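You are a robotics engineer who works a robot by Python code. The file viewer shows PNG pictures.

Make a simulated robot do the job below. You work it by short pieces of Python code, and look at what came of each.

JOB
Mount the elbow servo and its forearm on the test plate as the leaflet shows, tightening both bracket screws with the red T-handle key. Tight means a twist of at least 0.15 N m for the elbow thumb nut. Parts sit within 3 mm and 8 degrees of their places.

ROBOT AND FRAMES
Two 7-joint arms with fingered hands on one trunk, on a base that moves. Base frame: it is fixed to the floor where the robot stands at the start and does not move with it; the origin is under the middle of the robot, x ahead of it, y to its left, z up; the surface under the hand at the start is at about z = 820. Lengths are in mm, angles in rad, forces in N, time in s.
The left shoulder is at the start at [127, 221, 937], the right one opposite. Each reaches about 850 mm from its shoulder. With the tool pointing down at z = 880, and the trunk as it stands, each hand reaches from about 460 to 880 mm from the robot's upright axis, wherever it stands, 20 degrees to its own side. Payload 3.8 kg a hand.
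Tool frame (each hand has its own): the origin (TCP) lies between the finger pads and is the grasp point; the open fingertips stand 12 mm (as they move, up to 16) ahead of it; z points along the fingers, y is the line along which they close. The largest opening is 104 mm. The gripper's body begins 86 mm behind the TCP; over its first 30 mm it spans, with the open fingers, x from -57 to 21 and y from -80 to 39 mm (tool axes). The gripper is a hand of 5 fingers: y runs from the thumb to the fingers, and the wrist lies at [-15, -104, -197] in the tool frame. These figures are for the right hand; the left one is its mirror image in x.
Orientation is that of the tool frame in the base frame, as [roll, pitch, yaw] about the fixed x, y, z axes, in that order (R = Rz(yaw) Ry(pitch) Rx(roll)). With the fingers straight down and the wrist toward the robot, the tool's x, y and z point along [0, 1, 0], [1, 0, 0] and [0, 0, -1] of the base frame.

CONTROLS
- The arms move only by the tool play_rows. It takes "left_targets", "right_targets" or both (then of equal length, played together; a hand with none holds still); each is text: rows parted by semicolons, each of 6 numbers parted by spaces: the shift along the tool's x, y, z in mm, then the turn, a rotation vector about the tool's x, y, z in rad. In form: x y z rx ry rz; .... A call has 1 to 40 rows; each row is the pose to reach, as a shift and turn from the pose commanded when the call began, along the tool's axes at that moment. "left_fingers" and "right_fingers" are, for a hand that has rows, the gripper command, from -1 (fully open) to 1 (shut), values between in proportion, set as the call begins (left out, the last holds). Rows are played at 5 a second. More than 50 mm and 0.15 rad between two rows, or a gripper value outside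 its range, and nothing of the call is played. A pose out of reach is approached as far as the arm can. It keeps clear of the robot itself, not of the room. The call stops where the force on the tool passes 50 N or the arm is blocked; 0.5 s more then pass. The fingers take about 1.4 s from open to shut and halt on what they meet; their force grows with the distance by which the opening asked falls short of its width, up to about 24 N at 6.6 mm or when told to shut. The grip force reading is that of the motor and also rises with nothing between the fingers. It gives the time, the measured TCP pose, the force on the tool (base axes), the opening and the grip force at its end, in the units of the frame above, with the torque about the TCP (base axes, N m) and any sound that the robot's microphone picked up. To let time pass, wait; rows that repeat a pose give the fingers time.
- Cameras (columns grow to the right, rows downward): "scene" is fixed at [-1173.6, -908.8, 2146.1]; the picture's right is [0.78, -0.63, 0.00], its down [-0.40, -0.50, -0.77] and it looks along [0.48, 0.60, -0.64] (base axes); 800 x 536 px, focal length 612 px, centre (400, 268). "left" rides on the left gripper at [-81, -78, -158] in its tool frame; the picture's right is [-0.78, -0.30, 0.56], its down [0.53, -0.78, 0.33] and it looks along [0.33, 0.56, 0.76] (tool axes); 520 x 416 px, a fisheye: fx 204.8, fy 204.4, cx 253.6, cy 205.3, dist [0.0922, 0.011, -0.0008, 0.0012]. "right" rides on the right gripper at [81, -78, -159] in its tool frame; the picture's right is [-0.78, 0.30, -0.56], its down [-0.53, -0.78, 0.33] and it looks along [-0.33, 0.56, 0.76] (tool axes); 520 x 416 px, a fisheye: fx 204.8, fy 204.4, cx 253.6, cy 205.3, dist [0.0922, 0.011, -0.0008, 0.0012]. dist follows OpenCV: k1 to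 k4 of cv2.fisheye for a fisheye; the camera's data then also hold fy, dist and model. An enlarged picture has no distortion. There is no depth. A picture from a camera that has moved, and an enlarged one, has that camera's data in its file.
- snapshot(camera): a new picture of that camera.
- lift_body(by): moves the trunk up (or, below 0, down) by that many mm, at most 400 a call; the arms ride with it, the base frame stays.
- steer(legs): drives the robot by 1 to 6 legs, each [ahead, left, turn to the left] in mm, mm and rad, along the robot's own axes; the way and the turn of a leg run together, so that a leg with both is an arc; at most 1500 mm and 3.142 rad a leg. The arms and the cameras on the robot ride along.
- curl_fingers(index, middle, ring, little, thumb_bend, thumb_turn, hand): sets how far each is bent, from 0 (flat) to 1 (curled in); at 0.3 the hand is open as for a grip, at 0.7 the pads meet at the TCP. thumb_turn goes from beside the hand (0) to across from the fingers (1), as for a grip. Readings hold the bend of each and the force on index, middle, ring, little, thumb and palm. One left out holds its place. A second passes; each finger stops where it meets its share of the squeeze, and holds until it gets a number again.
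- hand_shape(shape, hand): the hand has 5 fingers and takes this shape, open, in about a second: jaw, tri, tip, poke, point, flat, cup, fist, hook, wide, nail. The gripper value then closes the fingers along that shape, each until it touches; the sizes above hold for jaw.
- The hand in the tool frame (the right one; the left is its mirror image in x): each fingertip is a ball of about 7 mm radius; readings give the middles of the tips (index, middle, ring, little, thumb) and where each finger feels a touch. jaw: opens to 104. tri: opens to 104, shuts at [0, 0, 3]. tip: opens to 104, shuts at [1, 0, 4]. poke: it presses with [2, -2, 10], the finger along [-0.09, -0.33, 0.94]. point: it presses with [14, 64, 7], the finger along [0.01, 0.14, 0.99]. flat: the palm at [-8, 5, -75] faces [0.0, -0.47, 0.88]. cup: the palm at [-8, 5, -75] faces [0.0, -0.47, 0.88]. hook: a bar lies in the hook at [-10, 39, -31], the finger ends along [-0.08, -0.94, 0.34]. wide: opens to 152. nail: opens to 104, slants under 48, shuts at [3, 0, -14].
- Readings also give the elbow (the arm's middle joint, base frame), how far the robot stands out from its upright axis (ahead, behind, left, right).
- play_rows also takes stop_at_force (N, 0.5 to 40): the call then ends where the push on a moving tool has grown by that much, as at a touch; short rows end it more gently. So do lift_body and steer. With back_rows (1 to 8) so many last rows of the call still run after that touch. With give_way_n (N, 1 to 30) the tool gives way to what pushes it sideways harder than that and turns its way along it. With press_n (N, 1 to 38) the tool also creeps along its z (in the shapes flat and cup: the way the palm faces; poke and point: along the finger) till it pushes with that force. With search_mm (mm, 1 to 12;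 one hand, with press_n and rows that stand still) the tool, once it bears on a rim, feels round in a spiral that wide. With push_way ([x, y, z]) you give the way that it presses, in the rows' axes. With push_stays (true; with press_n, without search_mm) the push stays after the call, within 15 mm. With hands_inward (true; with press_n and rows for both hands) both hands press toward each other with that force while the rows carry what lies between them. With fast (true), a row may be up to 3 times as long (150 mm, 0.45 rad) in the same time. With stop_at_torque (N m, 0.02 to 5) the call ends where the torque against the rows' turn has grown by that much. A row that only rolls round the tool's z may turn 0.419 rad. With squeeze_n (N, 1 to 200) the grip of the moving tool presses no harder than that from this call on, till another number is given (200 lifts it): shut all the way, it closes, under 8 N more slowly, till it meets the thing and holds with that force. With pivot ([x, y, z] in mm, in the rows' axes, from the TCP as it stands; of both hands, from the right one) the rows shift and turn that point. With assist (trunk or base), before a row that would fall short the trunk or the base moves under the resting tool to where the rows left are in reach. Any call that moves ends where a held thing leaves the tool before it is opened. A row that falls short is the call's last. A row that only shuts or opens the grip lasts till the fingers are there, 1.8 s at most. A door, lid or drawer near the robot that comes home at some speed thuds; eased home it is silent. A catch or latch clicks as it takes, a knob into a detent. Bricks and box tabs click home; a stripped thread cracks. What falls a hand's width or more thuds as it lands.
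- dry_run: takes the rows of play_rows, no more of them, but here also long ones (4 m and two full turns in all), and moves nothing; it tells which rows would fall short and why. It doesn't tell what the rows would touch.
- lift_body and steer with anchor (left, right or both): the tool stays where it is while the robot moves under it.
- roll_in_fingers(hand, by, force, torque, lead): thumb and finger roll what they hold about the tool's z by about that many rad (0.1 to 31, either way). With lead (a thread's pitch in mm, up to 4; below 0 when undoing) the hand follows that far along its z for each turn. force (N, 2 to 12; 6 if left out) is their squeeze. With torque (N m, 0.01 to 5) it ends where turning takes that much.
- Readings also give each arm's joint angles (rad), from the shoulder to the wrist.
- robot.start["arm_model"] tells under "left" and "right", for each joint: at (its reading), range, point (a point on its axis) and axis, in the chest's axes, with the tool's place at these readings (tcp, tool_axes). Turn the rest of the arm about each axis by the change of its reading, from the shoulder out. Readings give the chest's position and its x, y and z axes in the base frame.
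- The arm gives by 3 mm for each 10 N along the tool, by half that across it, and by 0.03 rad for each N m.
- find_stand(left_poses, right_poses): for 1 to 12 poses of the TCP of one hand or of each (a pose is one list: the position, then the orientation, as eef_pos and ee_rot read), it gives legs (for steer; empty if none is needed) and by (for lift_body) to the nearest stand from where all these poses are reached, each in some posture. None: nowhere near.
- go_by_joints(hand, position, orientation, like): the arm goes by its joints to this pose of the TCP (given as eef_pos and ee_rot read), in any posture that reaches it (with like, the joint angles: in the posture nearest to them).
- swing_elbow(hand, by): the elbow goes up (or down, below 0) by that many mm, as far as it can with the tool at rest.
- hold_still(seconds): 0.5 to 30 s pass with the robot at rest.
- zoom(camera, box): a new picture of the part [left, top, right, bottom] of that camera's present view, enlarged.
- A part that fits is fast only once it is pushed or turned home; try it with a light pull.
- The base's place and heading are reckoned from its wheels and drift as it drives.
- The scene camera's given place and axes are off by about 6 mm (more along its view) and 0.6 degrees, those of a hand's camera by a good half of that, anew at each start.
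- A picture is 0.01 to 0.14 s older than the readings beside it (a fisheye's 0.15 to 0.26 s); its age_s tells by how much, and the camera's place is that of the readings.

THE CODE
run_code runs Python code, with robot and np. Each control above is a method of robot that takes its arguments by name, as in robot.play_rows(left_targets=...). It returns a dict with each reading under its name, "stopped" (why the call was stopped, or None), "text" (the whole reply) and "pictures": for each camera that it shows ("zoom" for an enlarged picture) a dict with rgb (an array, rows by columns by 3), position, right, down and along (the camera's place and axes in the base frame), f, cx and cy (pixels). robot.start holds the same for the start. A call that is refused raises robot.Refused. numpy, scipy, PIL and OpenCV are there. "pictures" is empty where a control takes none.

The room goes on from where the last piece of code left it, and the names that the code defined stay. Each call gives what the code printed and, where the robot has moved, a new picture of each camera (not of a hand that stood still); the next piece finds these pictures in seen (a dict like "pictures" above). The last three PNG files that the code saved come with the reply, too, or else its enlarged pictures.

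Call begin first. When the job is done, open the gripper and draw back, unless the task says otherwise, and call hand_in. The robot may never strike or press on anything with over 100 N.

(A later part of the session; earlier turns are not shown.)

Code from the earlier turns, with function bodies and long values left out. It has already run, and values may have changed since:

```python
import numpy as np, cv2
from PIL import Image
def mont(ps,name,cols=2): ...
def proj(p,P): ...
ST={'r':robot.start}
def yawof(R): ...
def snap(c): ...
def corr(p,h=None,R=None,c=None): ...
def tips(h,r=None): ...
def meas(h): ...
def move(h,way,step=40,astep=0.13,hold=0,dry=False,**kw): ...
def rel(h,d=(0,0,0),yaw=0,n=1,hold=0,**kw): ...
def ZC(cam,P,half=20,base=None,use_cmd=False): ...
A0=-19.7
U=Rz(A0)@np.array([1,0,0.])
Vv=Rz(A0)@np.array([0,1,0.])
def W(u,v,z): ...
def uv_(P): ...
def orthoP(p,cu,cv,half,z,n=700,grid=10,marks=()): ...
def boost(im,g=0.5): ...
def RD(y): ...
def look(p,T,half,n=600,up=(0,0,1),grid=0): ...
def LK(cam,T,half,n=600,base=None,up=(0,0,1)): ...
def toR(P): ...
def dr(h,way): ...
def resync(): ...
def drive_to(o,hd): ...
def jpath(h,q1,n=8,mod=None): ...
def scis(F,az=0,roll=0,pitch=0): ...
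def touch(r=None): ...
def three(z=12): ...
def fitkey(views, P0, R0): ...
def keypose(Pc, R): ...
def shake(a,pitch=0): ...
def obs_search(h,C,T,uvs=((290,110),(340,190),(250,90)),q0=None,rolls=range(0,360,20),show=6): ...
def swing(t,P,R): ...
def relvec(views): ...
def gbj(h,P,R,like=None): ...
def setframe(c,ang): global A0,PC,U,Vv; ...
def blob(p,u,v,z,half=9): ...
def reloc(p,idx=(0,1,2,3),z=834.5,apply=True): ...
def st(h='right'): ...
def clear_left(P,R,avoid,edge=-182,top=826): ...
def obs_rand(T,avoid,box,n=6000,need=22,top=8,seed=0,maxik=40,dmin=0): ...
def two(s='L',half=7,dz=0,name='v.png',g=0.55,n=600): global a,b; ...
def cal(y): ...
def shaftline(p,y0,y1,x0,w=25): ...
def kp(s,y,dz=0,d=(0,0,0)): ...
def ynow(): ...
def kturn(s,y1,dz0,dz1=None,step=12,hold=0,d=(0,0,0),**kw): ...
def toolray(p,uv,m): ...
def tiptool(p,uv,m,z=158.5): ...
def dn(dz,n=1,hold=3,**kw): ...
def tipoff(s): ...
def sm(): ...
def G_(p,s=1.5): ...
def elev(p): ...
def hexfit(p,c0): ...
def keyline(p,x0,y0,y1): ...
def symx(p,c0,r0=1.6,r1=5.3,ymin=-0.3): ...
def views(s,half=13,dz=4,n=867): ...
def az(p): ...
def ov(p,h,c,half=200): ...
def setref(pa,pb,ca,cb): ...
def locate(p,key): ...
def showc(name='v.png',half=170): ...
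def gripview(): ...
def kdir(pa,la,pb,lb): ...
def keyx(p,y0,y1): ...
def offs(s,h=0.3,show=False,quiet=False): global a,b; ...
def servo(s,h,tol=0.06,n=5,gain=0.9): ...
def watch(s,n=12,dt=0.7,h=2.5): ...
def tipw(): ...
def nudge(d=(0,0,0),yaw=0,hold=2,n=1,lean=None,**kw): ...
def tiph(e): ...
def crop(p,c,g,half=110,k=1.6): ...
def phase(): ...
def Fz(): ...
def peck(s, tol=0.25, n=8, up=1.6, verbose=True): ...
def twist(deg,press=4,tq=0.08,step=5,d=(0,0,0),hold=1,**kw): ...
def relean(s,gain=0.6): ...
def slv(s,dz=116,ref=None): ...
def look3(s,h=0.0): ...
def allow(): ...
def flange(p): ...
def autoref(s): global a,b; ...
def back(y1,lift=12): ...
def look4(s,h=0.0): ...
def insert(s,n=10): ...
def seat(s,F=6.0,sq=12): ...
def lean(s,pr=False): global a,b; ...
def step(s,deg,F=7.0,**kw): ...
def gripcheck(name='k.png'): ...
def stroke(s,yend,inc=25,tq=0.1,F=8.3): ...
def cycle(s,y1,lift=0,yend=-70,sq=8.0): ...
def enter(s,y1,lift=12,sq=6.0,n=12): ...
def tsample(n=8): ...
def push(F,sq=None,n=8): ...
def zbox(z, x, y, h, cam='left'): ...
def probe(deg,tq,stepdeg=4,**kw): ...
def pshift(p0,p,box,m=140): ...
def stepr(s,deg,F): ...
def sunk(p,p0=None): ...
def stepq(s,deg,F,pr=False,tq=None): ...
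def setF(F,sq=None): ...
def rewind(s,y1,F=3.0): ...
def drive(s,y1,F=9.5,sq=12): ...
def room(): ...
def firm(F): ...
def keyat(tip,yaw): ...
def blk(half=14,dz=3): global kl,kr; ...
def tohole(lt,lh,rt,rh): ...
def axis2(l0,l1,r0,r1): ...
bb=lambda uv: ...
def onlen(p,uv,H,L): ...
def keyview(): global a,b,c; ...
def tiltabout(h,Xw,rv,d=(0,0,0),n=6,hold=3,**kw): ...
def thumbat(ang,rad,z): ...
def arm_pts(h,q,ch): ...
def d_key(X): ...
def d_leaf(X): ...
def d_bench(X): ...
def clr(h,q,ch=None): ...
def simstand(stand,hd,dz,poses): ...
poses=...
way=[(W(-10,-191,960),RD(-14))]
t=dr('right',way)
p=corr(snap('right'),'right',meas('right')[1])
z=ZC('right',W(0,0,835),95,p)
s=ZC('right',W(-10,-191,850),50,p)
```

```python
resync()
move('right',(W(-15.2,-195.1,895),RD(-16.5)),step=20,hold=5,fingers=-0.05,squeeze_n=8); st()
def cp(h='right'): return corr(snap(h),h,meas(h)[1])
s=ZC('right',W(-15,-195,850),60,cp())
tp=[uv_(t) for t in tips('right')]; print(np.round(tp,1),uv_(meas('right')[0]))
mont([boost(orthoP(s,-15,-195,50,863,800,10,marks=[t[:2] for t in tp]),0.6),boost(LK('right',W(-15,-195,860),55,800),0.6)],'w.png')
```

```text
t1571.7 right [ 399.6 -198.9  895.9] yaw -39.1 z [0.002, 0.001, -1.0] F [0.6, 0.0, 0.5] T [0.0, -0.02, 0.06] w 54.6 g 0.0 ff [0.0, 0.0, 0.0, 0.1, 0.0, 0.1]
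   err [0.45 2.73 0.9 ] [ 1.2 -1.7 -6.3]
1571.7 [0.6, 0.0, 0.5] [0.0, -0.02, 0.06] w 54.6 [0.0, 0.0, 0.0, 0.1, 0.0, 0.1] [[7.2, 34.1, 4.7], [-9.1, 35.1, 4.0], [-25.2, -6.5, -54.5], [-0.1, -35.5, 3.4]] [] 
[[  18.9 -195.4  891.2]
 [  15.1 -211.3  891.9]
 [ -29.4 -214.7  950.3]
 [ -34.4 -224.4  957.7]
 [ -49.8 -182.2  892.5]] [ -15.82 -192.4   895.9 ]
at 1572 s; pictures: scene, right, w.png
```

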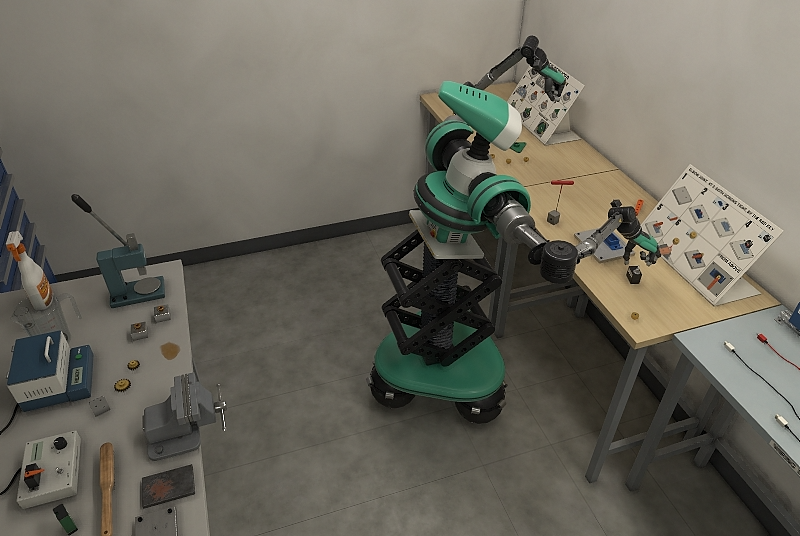

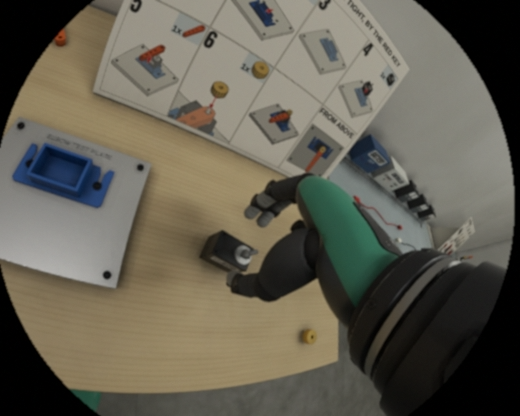

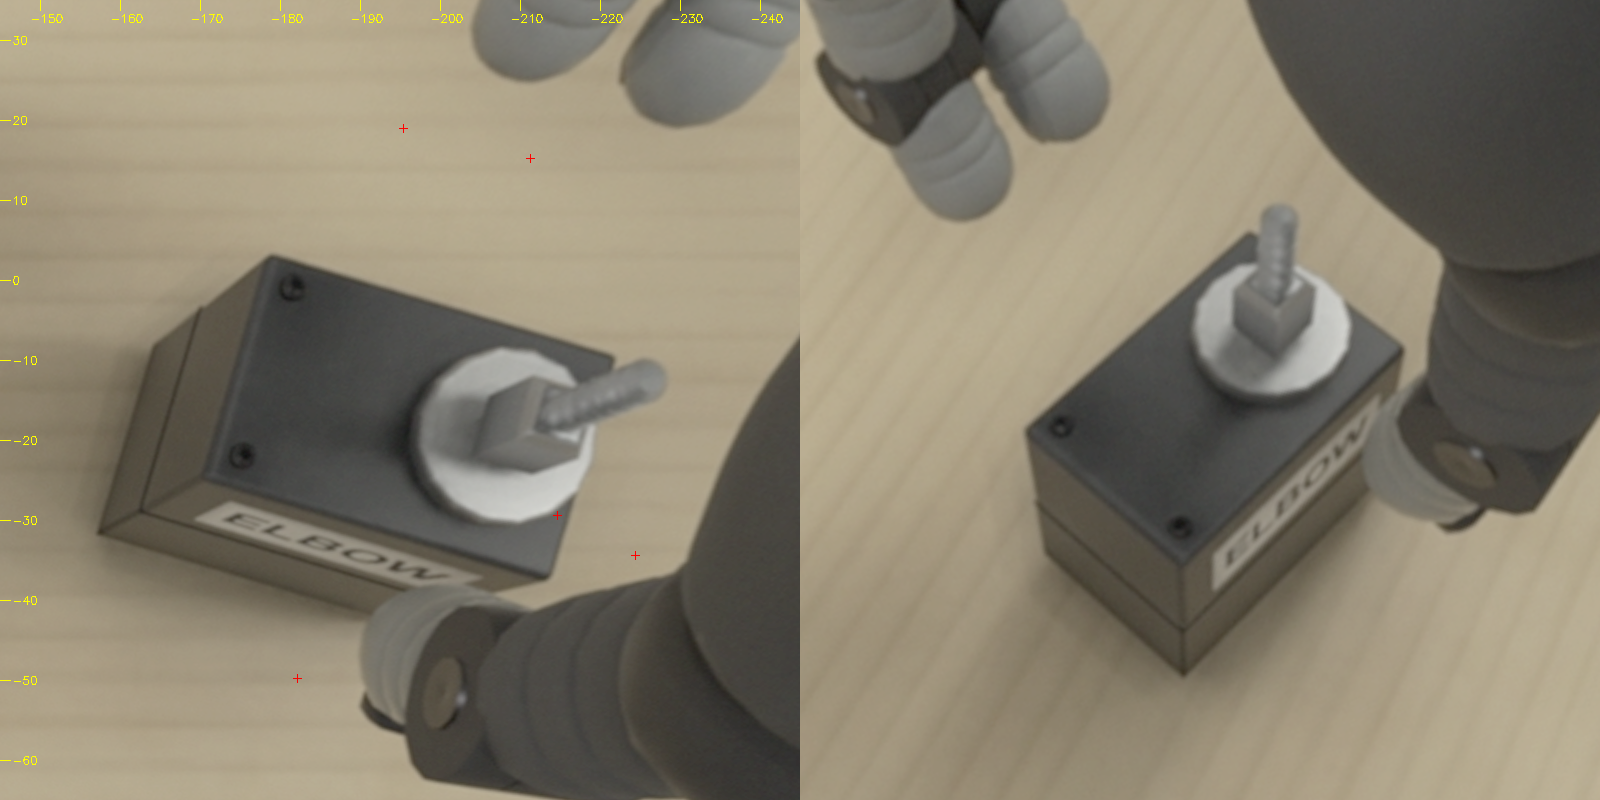

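```python
d=W(-17.2,-196.4,858.5)-meas('right')[0]; print(d)
rel('right',(d[0],d[1],-10),n=2,quiet=True); rel('right',(0,0,d[2]+10),n=4,hold=3,stop_at_force=4); print(uv_(meas('right')[0]))
rel('right',hold=9,fingers=0.7,squeeze_n=8); st()
s=ZC('right',W(-15,-195,850),65,cp()); mont([boost(orthoP(s,-15,-195,50,863,800,10),0.6),boost(LK('right',W(-15,-195,860),55,800),0.6)],'w.png')
```

```text
[ -2.79  -3.18 -37.4 ]
t1574.3 right [ 396.9 -202.   857.8] yaw -39.1 z [0.0, 0.003, -1.0] F [-0.3, 0.4, -0.6] T [0.01, -0.01, 0.01] w 54.6 g 0.0 ff [0.0, 0.0, 0.0, 0.0, 0.0, 0.0]
   err [ 0.4   1.99 -0.07] [ 2.2  0.5 -4.4]
[ -17.15 -196.29  857.8 ]
t1577.3 right [ 397.  -202.1  857.8] yaw -39.1 z [0.002, 0.001, -1.0] F [0.1, -1.0, -0.7] T [-0.05, -0.02, -0.01] w 25.0 g 8.1 ff [4.1, 3.1, 0.0, 0.0, 7.2, 0.1]
   err [ 0.5   1.89 -0.07] [ 0.8 -1.2 -4.4]
1577.3 [0.1, -1.0, -0.7] [-0.05, -0.02, -0.01] w 25.0 [4.1, 3.1, 0.0, 0.0, 7.2, 0.1] [[8.2, 18.6, 4.2], [-8.0, 19.0, 3.4], [-24.8, -6.0, -64.3], [0.2, -22.8, 3.1]] ['right_touch: [[8.3, 13.8, 4.2], [-7.9, 14.0, 4.2], -, -, [-0.2, -16.4, 2.6]]']
at 1577 s; pictures: scene, right, w.png
```

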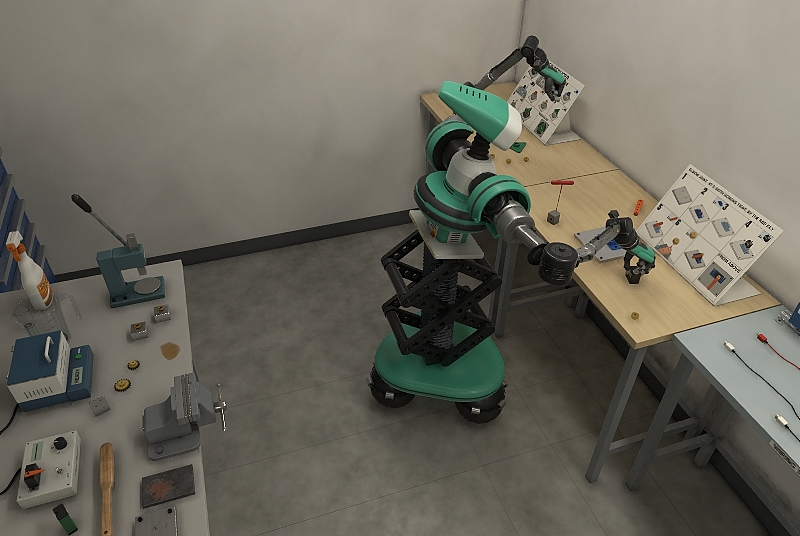

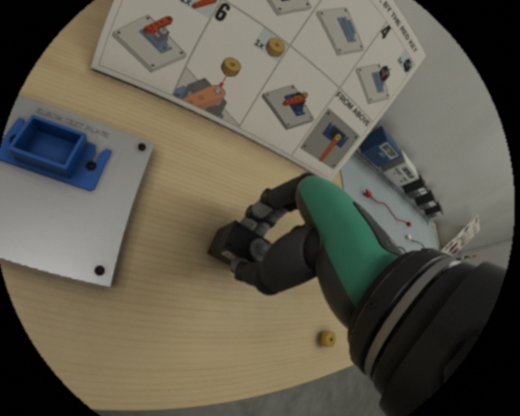

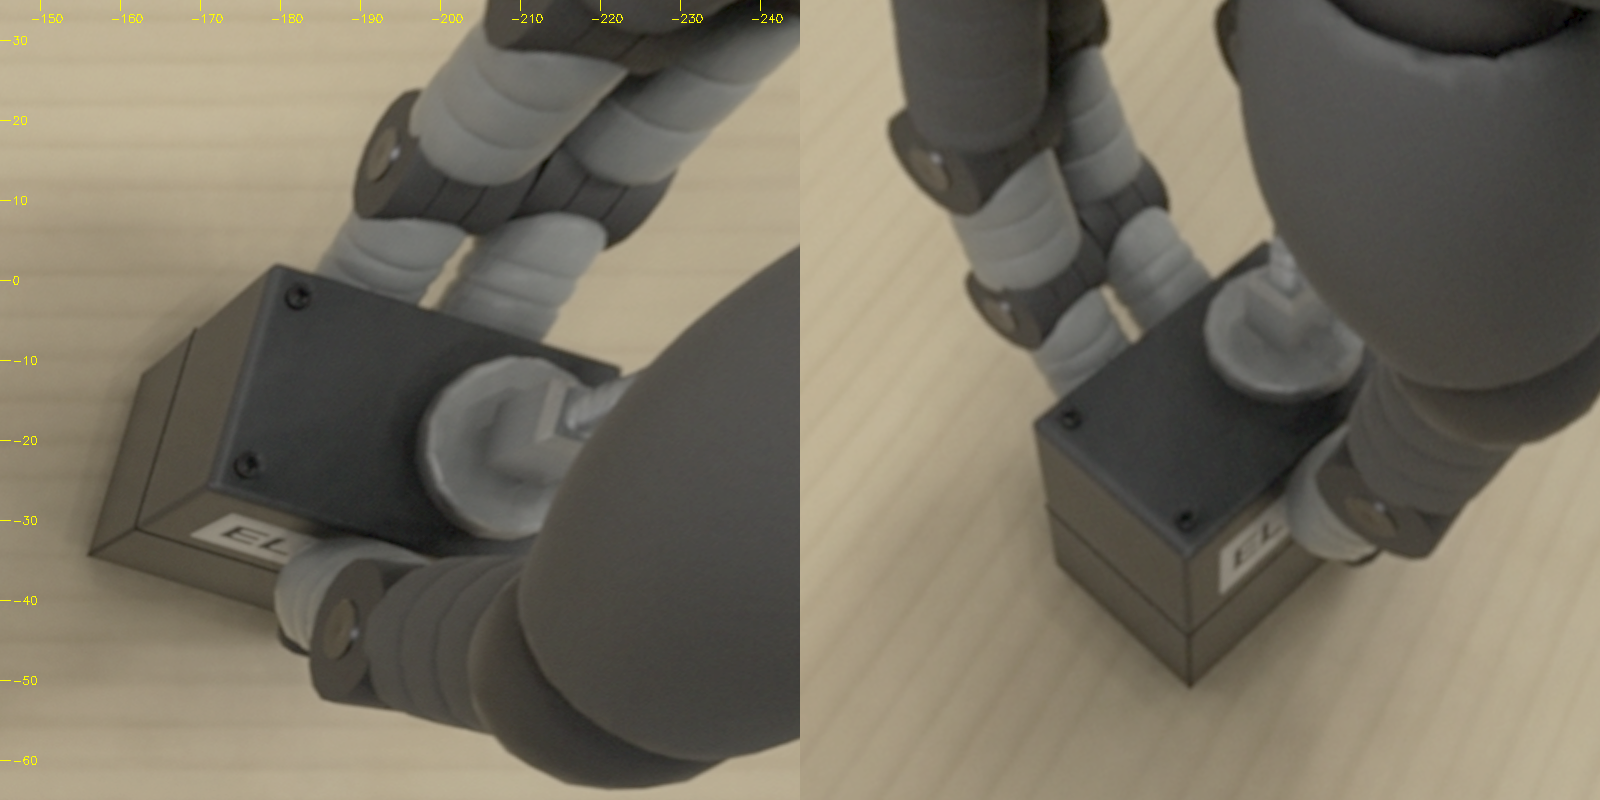

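```python
rel('right',(0,0,55),n=5,hold=1); st(); print(ST['r'].get('right_mean force'))
way=[(W(22.3,0.5,912),RD(0)),(W(22.3,0.5,893),RD(0))]; t=dr('right',way); print(t)
if t.startswith('every'): move('right',way,step=20,hold=4); st(); print(ST['r']['right_joint angles'],uv_(meas('right')[0]),yawof(meas('right')[1])-A0)
s=ZC('right',W(21,0,856),65,cp()); mont([boost(orthoP(s,21,0,50,856,900,10),0.6),boost(LK('left',W(21,0,865),55,900),0.6)],'w.png')
```

```text
t1578.9 right [ 395.5 -203.1  912.2] yaw -39.1 z [0.0, 0.003, -1.0] F [-0.4, -0.4, -0.6] T [0.03, 0.0, -0.02] w 24.1 g 8.1 ff [3.6, 3.2, 0.0, 0.0, 6.9, 0.1]
   err [-1.    0.89 -0.67] [ 2.2  0.5 -4.4]
1578.9 [-0.4, -0.4, -0.6] [0.03, 0.0, -0.02] w 24.1 [3.6, 3.2, 0.0, 0.0, 6.9, 0.1] [[7.5, 17.9, 4.3], [-8.0, 19.0, 3.4], [-25.5, -4.7, -64.4], [0.2, -22.8, 3.1]] ['right_touch: [[8.7, 13.0, 4.2], [-7.6, 13.4, 3.5], -, -, [-1.0, -15.4, 2.5]]'] 
None
every row is in reach
t1582.2 right [507.  -34.9 892.7] yaw -22.5 z [-0.004, 0.002, -1.0] F [0.1, -0.6, -0.8] T [0.0, 0.01, 0.01] w 24.0 g 8.1 ff [4.2, 3.2, 0.0, 0.0, 7.4, 0.0]
   err [-0.78 -0.2  -0.3 ] [ 1.7  4.2 -5.3]
1582.2 [0.1, -0.6, -0.8] [0.0, 0.01, 0.01] w 24.0 [4.2, 3.2, 0.0, 0.0, 7.4, 0.0] [[7.5, 17.9, 4.3], [-8.0, 19.0, 3.4], [-25.5, -4.7, -64.4], [0.2, -22.8, 3.1]] ['right_touch: [[8.1, 12.9, 4.4], [-8.7, 13.8, 4.0], -, -, [0.2, -16.9, 2.9]]'] 
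[-0.756, 2.164, 0.935, 2.075, 1.178, -1.005, 1.216] [ 21.65   0.02 892.7 ] -0.3046970929545587
at 1582 s; pictures: scene, right, w.png
```

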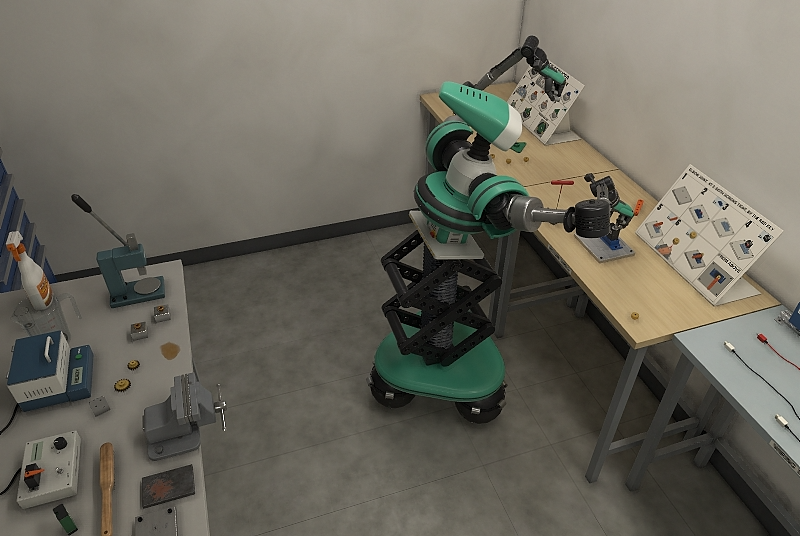

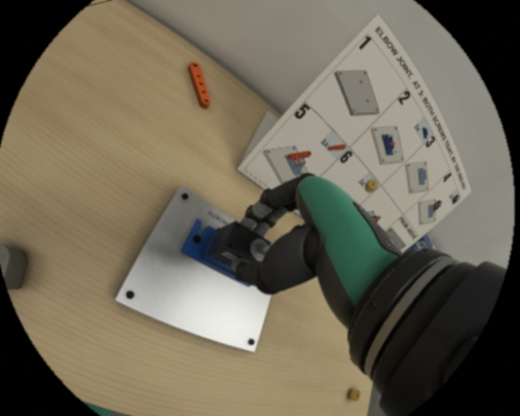

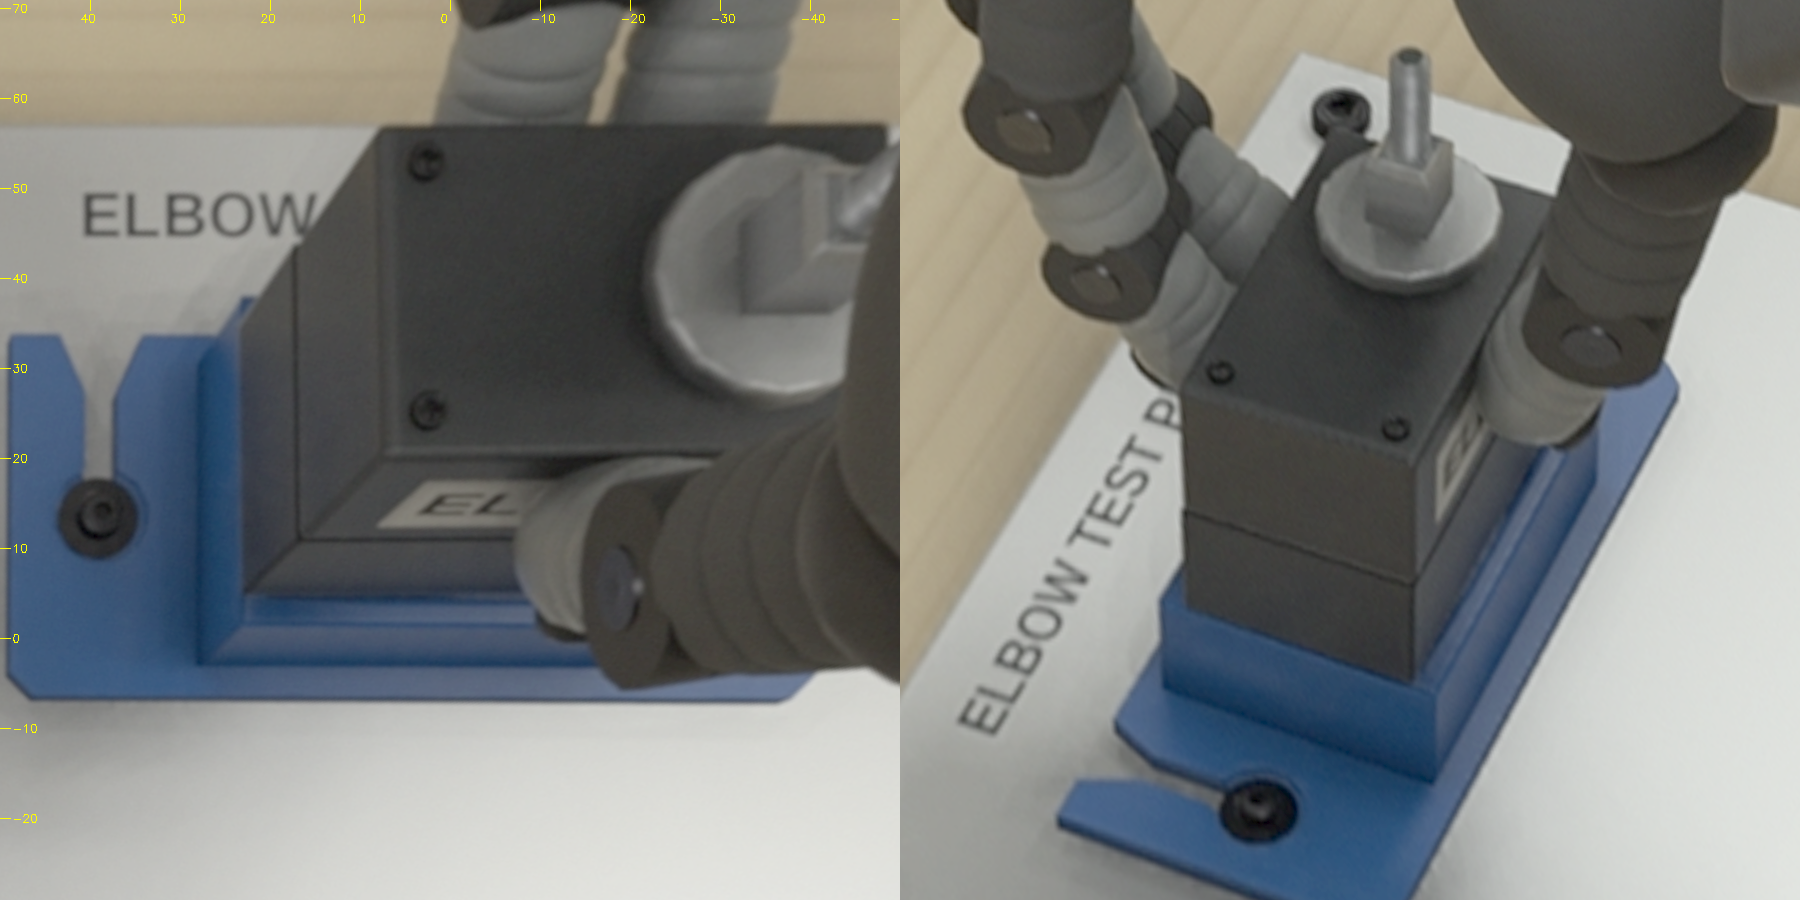

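```python
def o2w(px,cu,cv,half,n,z): s_=2*half/n; return W(cu+half-(px[1]+.5)*s_,cv+half-(px[0]+.5)*s_,z)
def uvv(v): return np.array([v@U,v@Vv,v[2]])
lp=LK('left',W(21,0,865),55,900); rp=look(s,W(21,0,856),60,900)
X=W(3,24,856)
v,e=relvec([(lp,(535,690),(514,681),X),(rp,proj(rp,o2w((240,622),21,0,50,900,856)),proj(rp,o2w((244,595),21,0,50,900,856)),X)]); print(uvv(v),e)
d=np.array([3.5,-3.5])-uvv(v)[:2]; print(d)
rel('right',U*d[0]+Vv*d[1]+np.array([0,0,-(v[2]-2.0)]),n=2,hold=5); st()
s=ZC('right',W(21,0,856),65,cp()); lp=LK('left',W(21,0,860),45,900); mont([boost(orthoP(s,21,0,50,856,900,10),0.6),boost(lp,0.6)],'w.png')
```

```text
[ 3.06 -0.6  -0.52] [-0.06 -0.03  0.05  0.04]
[ 0.44 -2.9 ]
t1583.7 right [507.7 -38.2 894.3] yaw -22.5 z [-0.004, 0.002, -1.0] F [0.5, -0.1, -0.6] T [0.02, 0.0, 0.01] w 25.4 g 8.2 ff [4.1, 3.3, 0.0, 0.1, 7.4, 0.0]
   err [ 0.85 -0.58 -1.13] [ 1.2  3.  -3.7]
1583.7 [0.5, -0.1, -0.6] [0.02, 0.0, 0.01] w 25.4 [4.1, 3.3, 0.0, 0.1, 7.4, 0.0] [[8.7, 18.4, 3.8], [-8.6, 18.2, 3.8], [-25.5, -4.7, -64.4], [0.2, -22.8, 3.1]] ['right_touch: [[9.2, 12.6, 4.2], [-9.2, 13.6, 4.4], -, -, [0.3, -17.3, 3.3]]']
at 1584 s; pictures: scene, right, w.png
```

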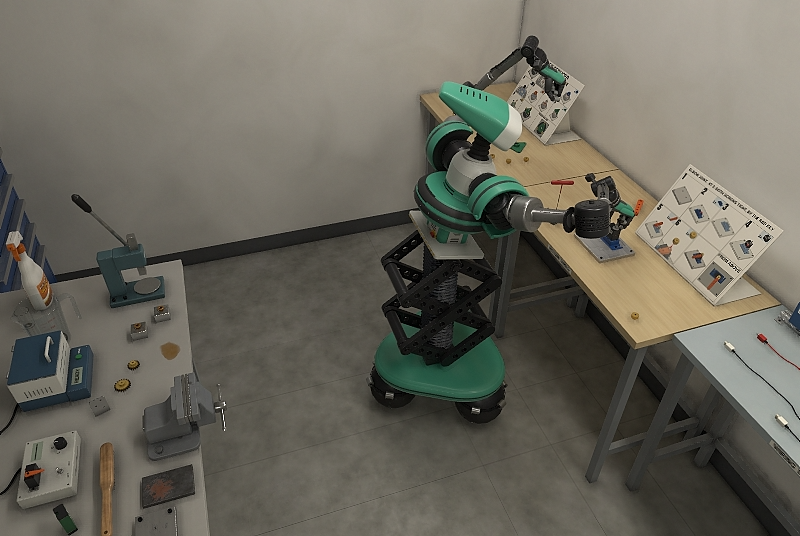

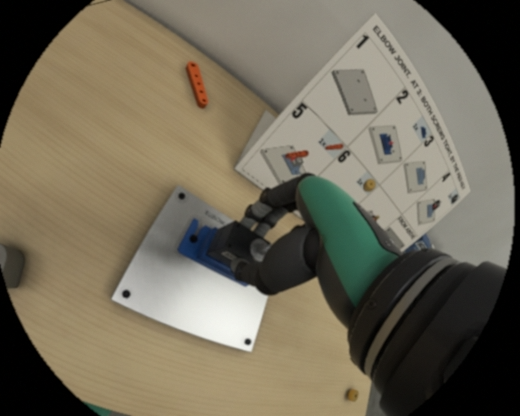

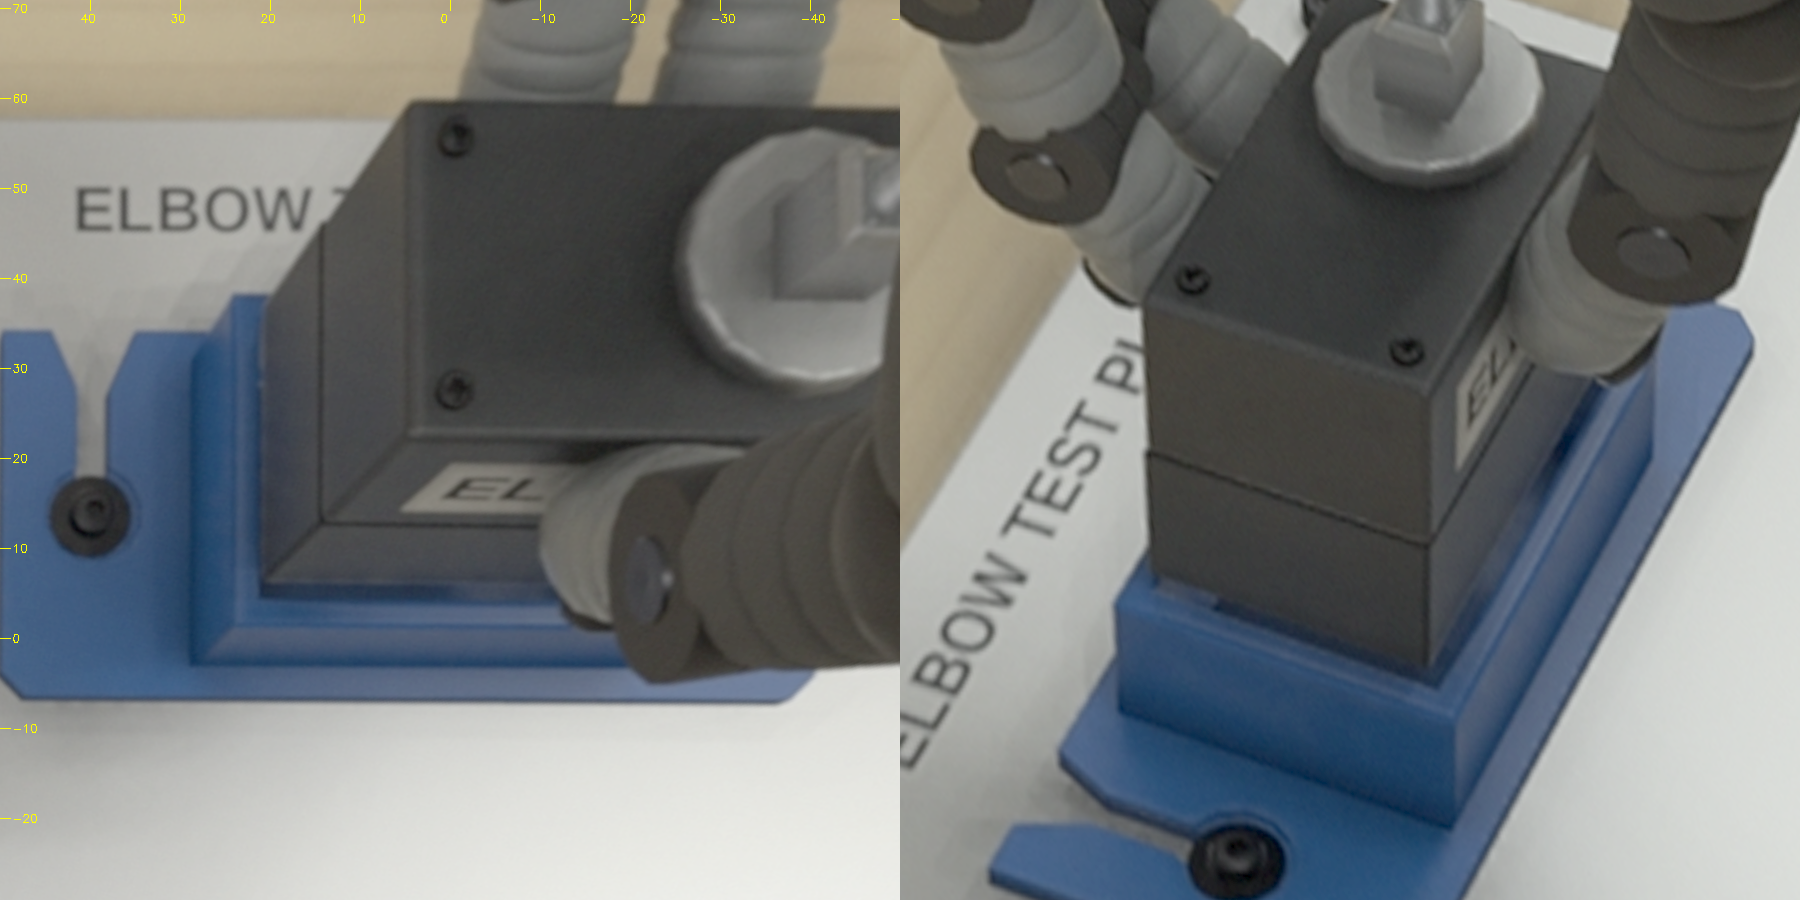

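```python
rp=look(s,W(21,0,856),60,900)
f=lambda px:proj(rp,o2w(px,21,0,50,900,856))
for l,r_ in (((538,687),(259,597)),((554,715),(235,622))):
    v,e=relvec([(lp,l,(527,667),X),(rp,f(r_),f((262,583)),X)]); print(uvv(v),e)
print(uv_(lp['position']),uv_(rp['position']),uv_(meas('right')[0]))
```

```text
[0.74 0.68 3.46] [ 0.16  0.08 -0.13 -0.12]
[ 3.64 -2.1   3.11] [ 0.17  0.08 -0.14 -0.13]
[-146.36  373.85 1350.5 ] [ -54.22   81.32 1061.1 ] [ 23.55  -2.77 894.3 ]
at 1584 s; pictures: none, as the robot has not moved
```

```python
rel('right',-Vv*1.3+np.array([0,0,-1]),n=1,hold=2,quiet=True)
r=rel('right',(0,0,-8),n=8,hold=2,stop_at_force=3); st(); print(uv_(meas('right')[0]))
s=ZC('right',W(21,0,856),65,cp()); lp=LK('left',W(21,0,860),45,900); mont([boost(orthoP(s,21,0,50,856,900,10),0.6),boost(lp,0.6)],'w.png')
```

```text
t1586.6 right [506.7 -37.5 886. ] yaw -22.5 z [-0.005, -0.0, -1.0] F [0.1, -0.8, -0.2] T [0.02, 0.03, -0.02] w 24.9 g 7.8 ff [3.4, 3.5, 0.0, 0.1, 7.2, 0.0]
   err [ 0.34  1.32 -0.43] [-0.6  3.7 -3.7]
1586.6 [0.1, -0.8, -0.2] [0.02, 0.03, -0.02] w 24.9 [3.4, 3.5, 0.0, 0.1, 7.2, 0.0] [[8.7, 18.4, 3.8], [-8.6, 18.2, 3.8], [-25.5, -4.7, -64.4], [0.1, -23.0, 2.5]] ['right_touch: [[8.8, 13.1, 3.7], [-9.4, 13.0, 3.9], -, -, [0.0, -17.2, 2.1]]'] 
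[ 22.35  -2.5  886.  ]
at 1587 s; pictures: scene, right, w.png
```

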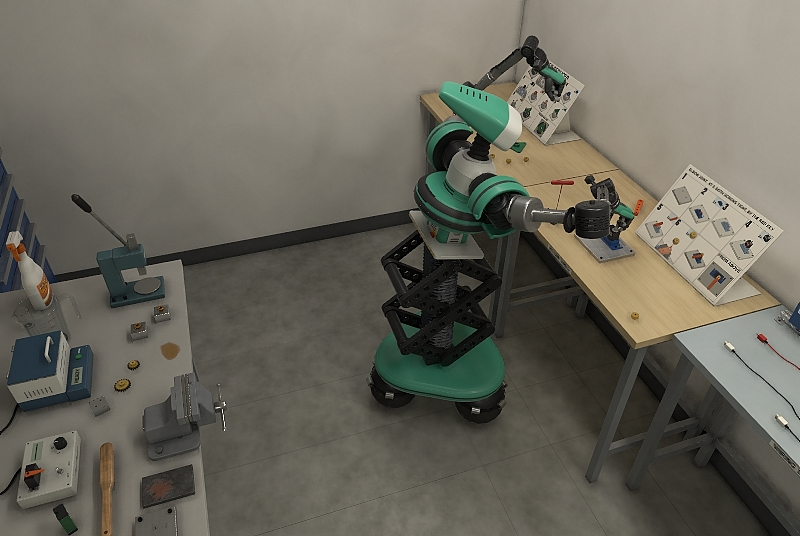

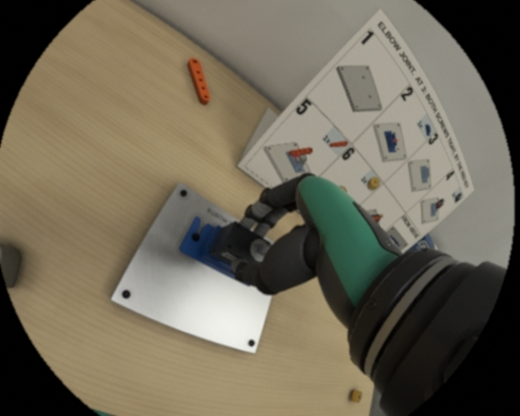

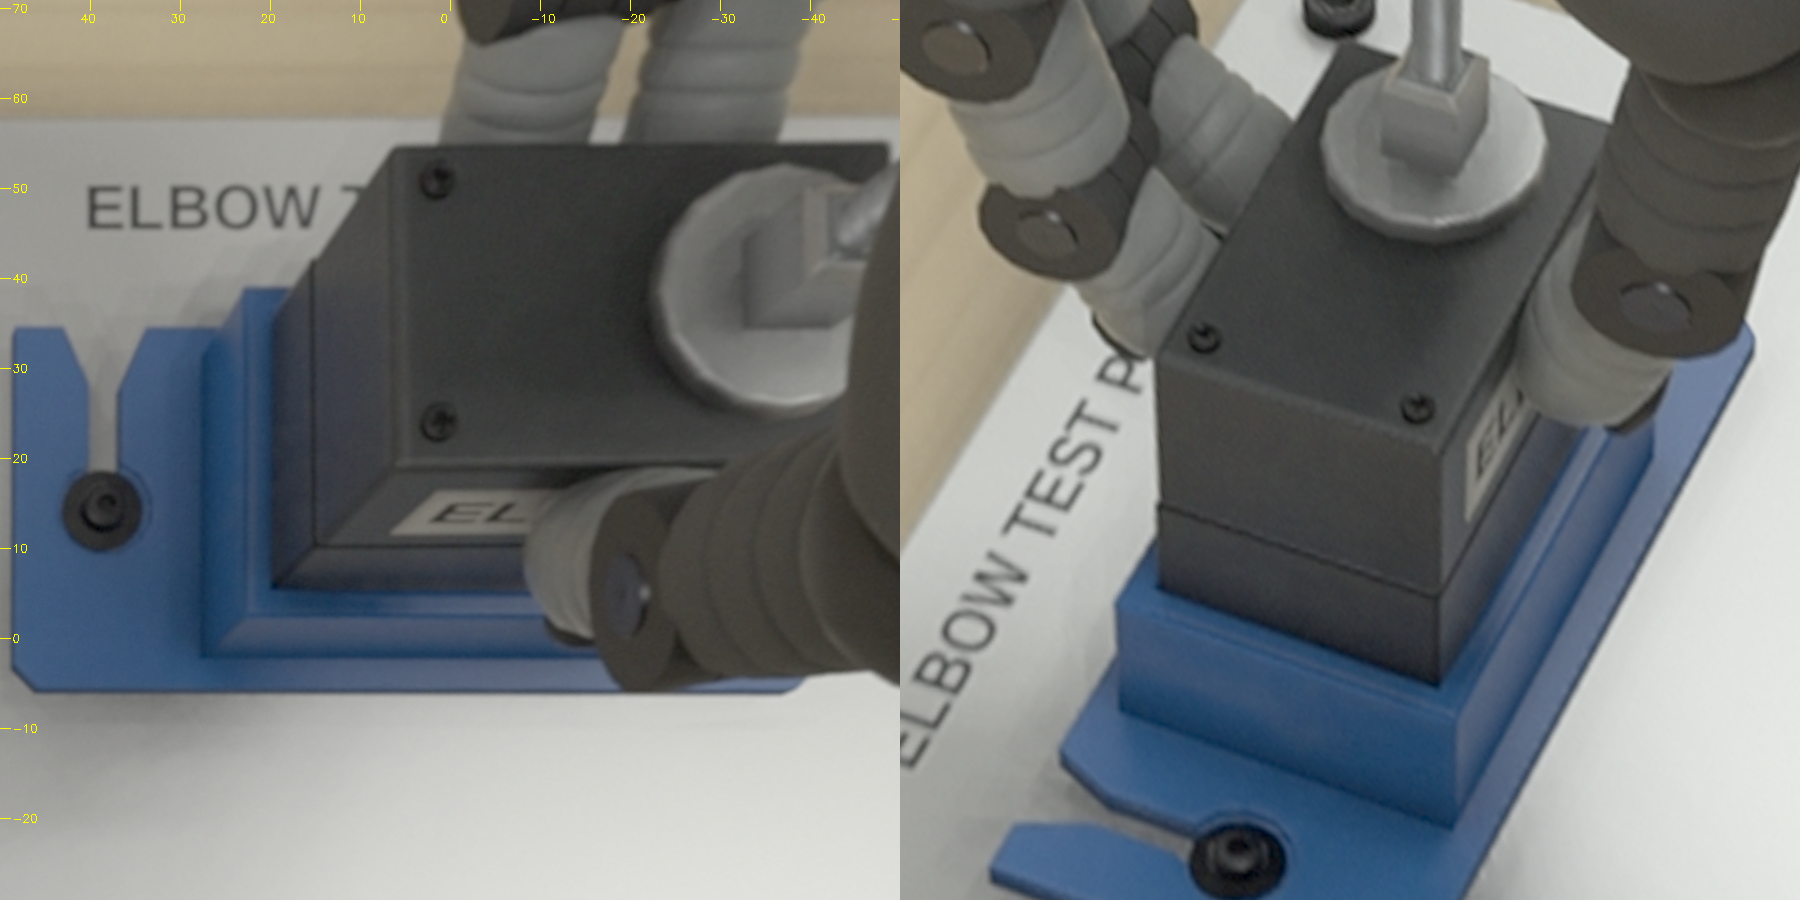

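```python
r=rel('right',(0,0,-16),n=12,hold=2,stop_at_force=4); st(); print(uv_(meas('right')[0]))
s=ZC('right',W(21,0,856),65,cp()); lp=LK('left',W(21,0,860),45,900); mont([boost(orthoP(s,21,0,50,856,900,10),0.6),boost(lp,0.6)],'w.png')
```

```text
STOPPED: stopped in row 12 (right hand): the force on the tool changed by as much as was asked; the commanded pose now lies on the row's line, as far along as the tool got
t1589.5 right [506.8 -37.9 874.6] yaw -22.5 z [-0.005, -0.0, -1.0] F [-1.6, -0.8, 0.0] T [0.02, -0.03, 0.02] w 25.8 g 8.2 ff [3.5, 3.4, 0.1, 0.1, 7.9, 0.0]
heard snap
   err [0.44 0.92 4.17] [-0.6  3.7 -3.7]
    ['heard: snap', "stopped in row 12 (right hand): the force on the tool changed by as much as was asked; the commanded pose now lies on the row's line, as far along as the tool got"]
1589.5 [-1.6, -0.8, 0.0] [0.02, -0.03, 0.02] w 25.8 [3.5, 3.4, 0.1, 0.1, 7.9, 0.0] [[8.7, 18.4, 3.8], [-8.6, 18.2, 3.8], [-25.5, -4.7, -64.4], [0.1, -23.0, 2.5]] ['right_touch: [[9.2, 12.9, 4.5], [-8.8, 12.5, 4.2], -, -, [0.4, -17.0, 2.9]]'] snap
[ 22.6   -2.83 874.6 ]
at 1589 s; pictures: scene, right, w.png
```

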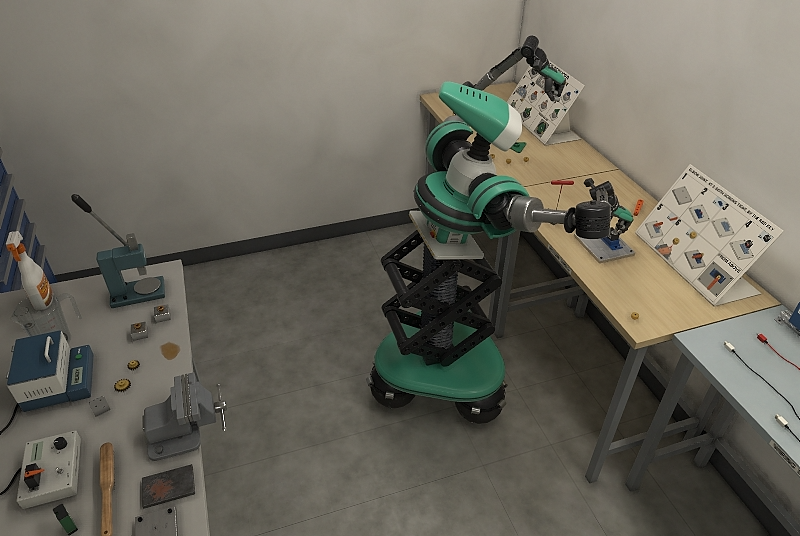

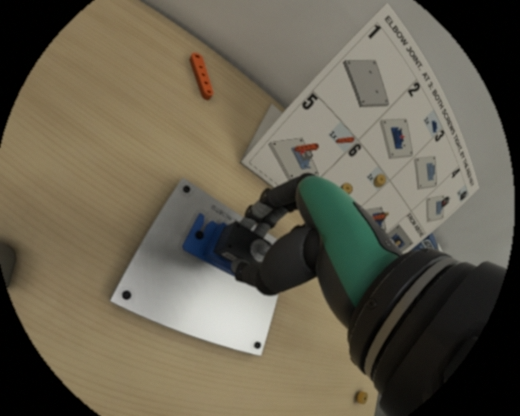

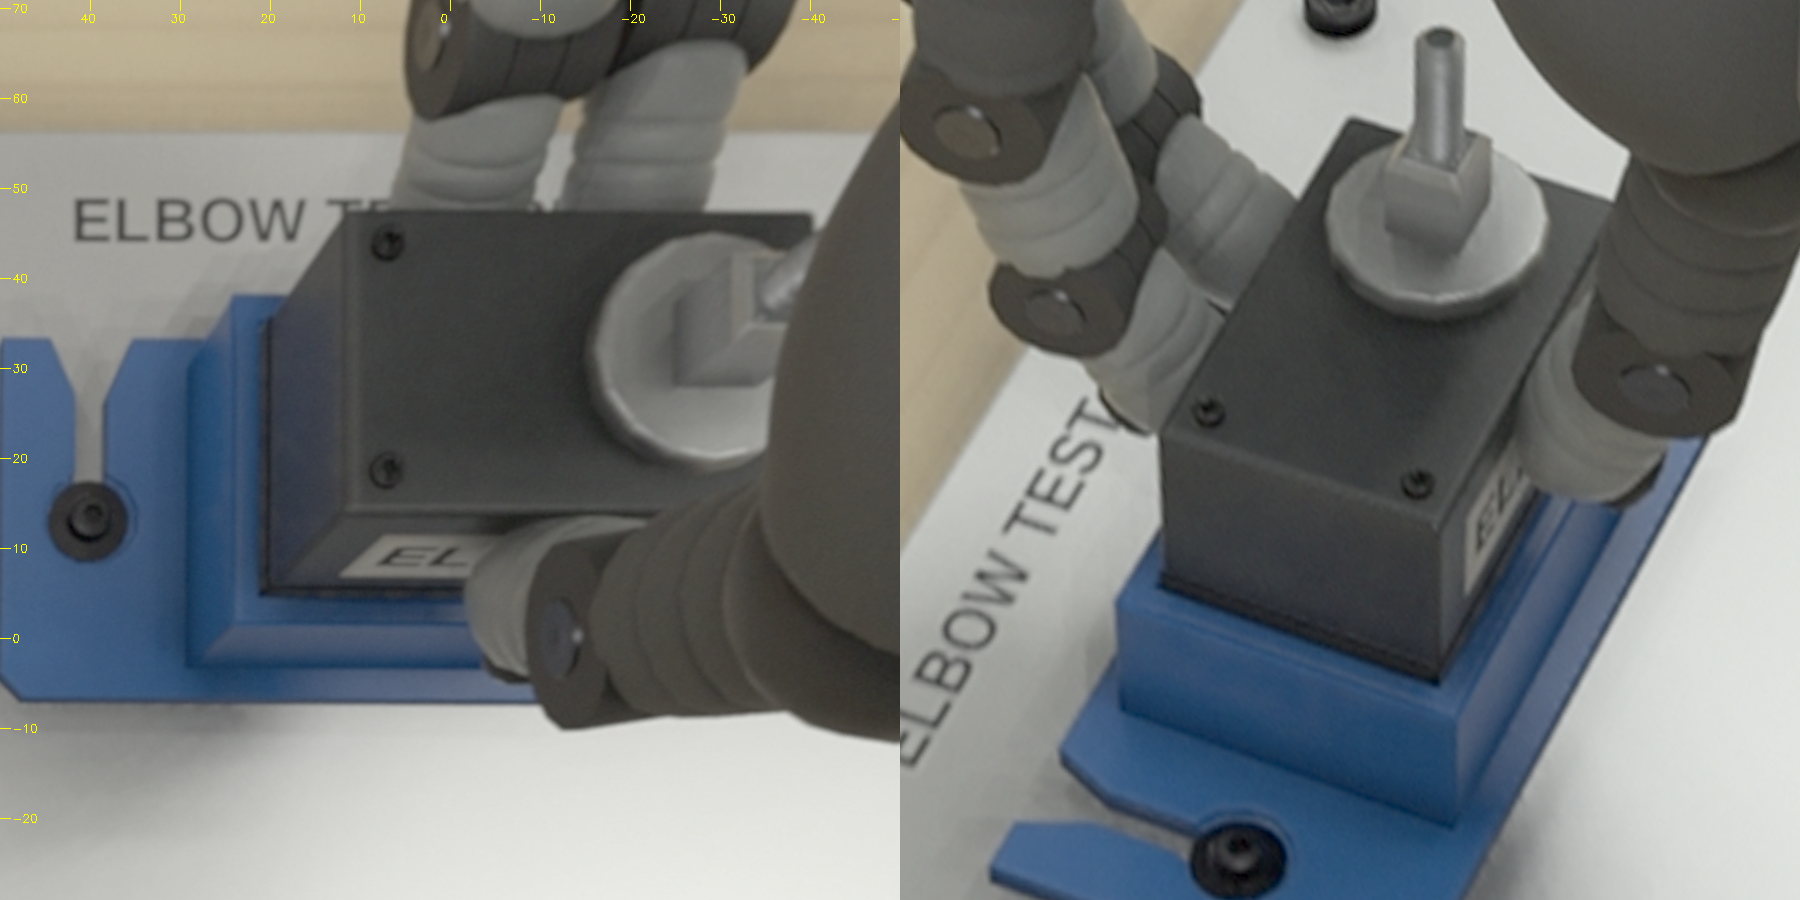

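```python
def mf(h='right'): r=ST['r']; return r.get(h+'_mean force',r[h+'_force'])
for dz in (-1,-1,2,1,0.7,-1.7):
    r=rel('right',(0,0,dz),hold=4,quiet=True); print(dz,meas('right')[0][2],mf(),r['right_finger forces'],r.get('heard'))
lp2=LK('left',W(21,0,860),45,900); mont([boost(lp,0.6),boost(lp2,0.6)],'w.png')
```

```text
-1 874.2 [-2.24, -1.49, 2.48] [3.4, 3.3, 0.0, 0.0, 8.4, 0.0] None
-1 874.4 [-2.6, -1.71, 3.02] [3.4, 2.8, 0.0, 0.0, 8.0, 0.1] None
2 874.6 [-1.57, -2.61, 1.45] [3.9, 3.2, 0.0, 0.0, 7.6, 0.0] None
1 874.8 [-2.6, -1.96, -0.36] [3.6, 2.8, 0.0, 0.1, 7.8, 0.0] None
0.7 875.8 [-1.77, -0.57, -3.0] [3.3, 2.6, 0.0, 0.0, 7.5, 0.0] None
-1.7 875.5 [-2.76, -1.34, -1.01] [3.0, 2.7, 0.0, 0.0, 8.1, 0.0] None
at 1596 s; pictures: scene, w.png
```

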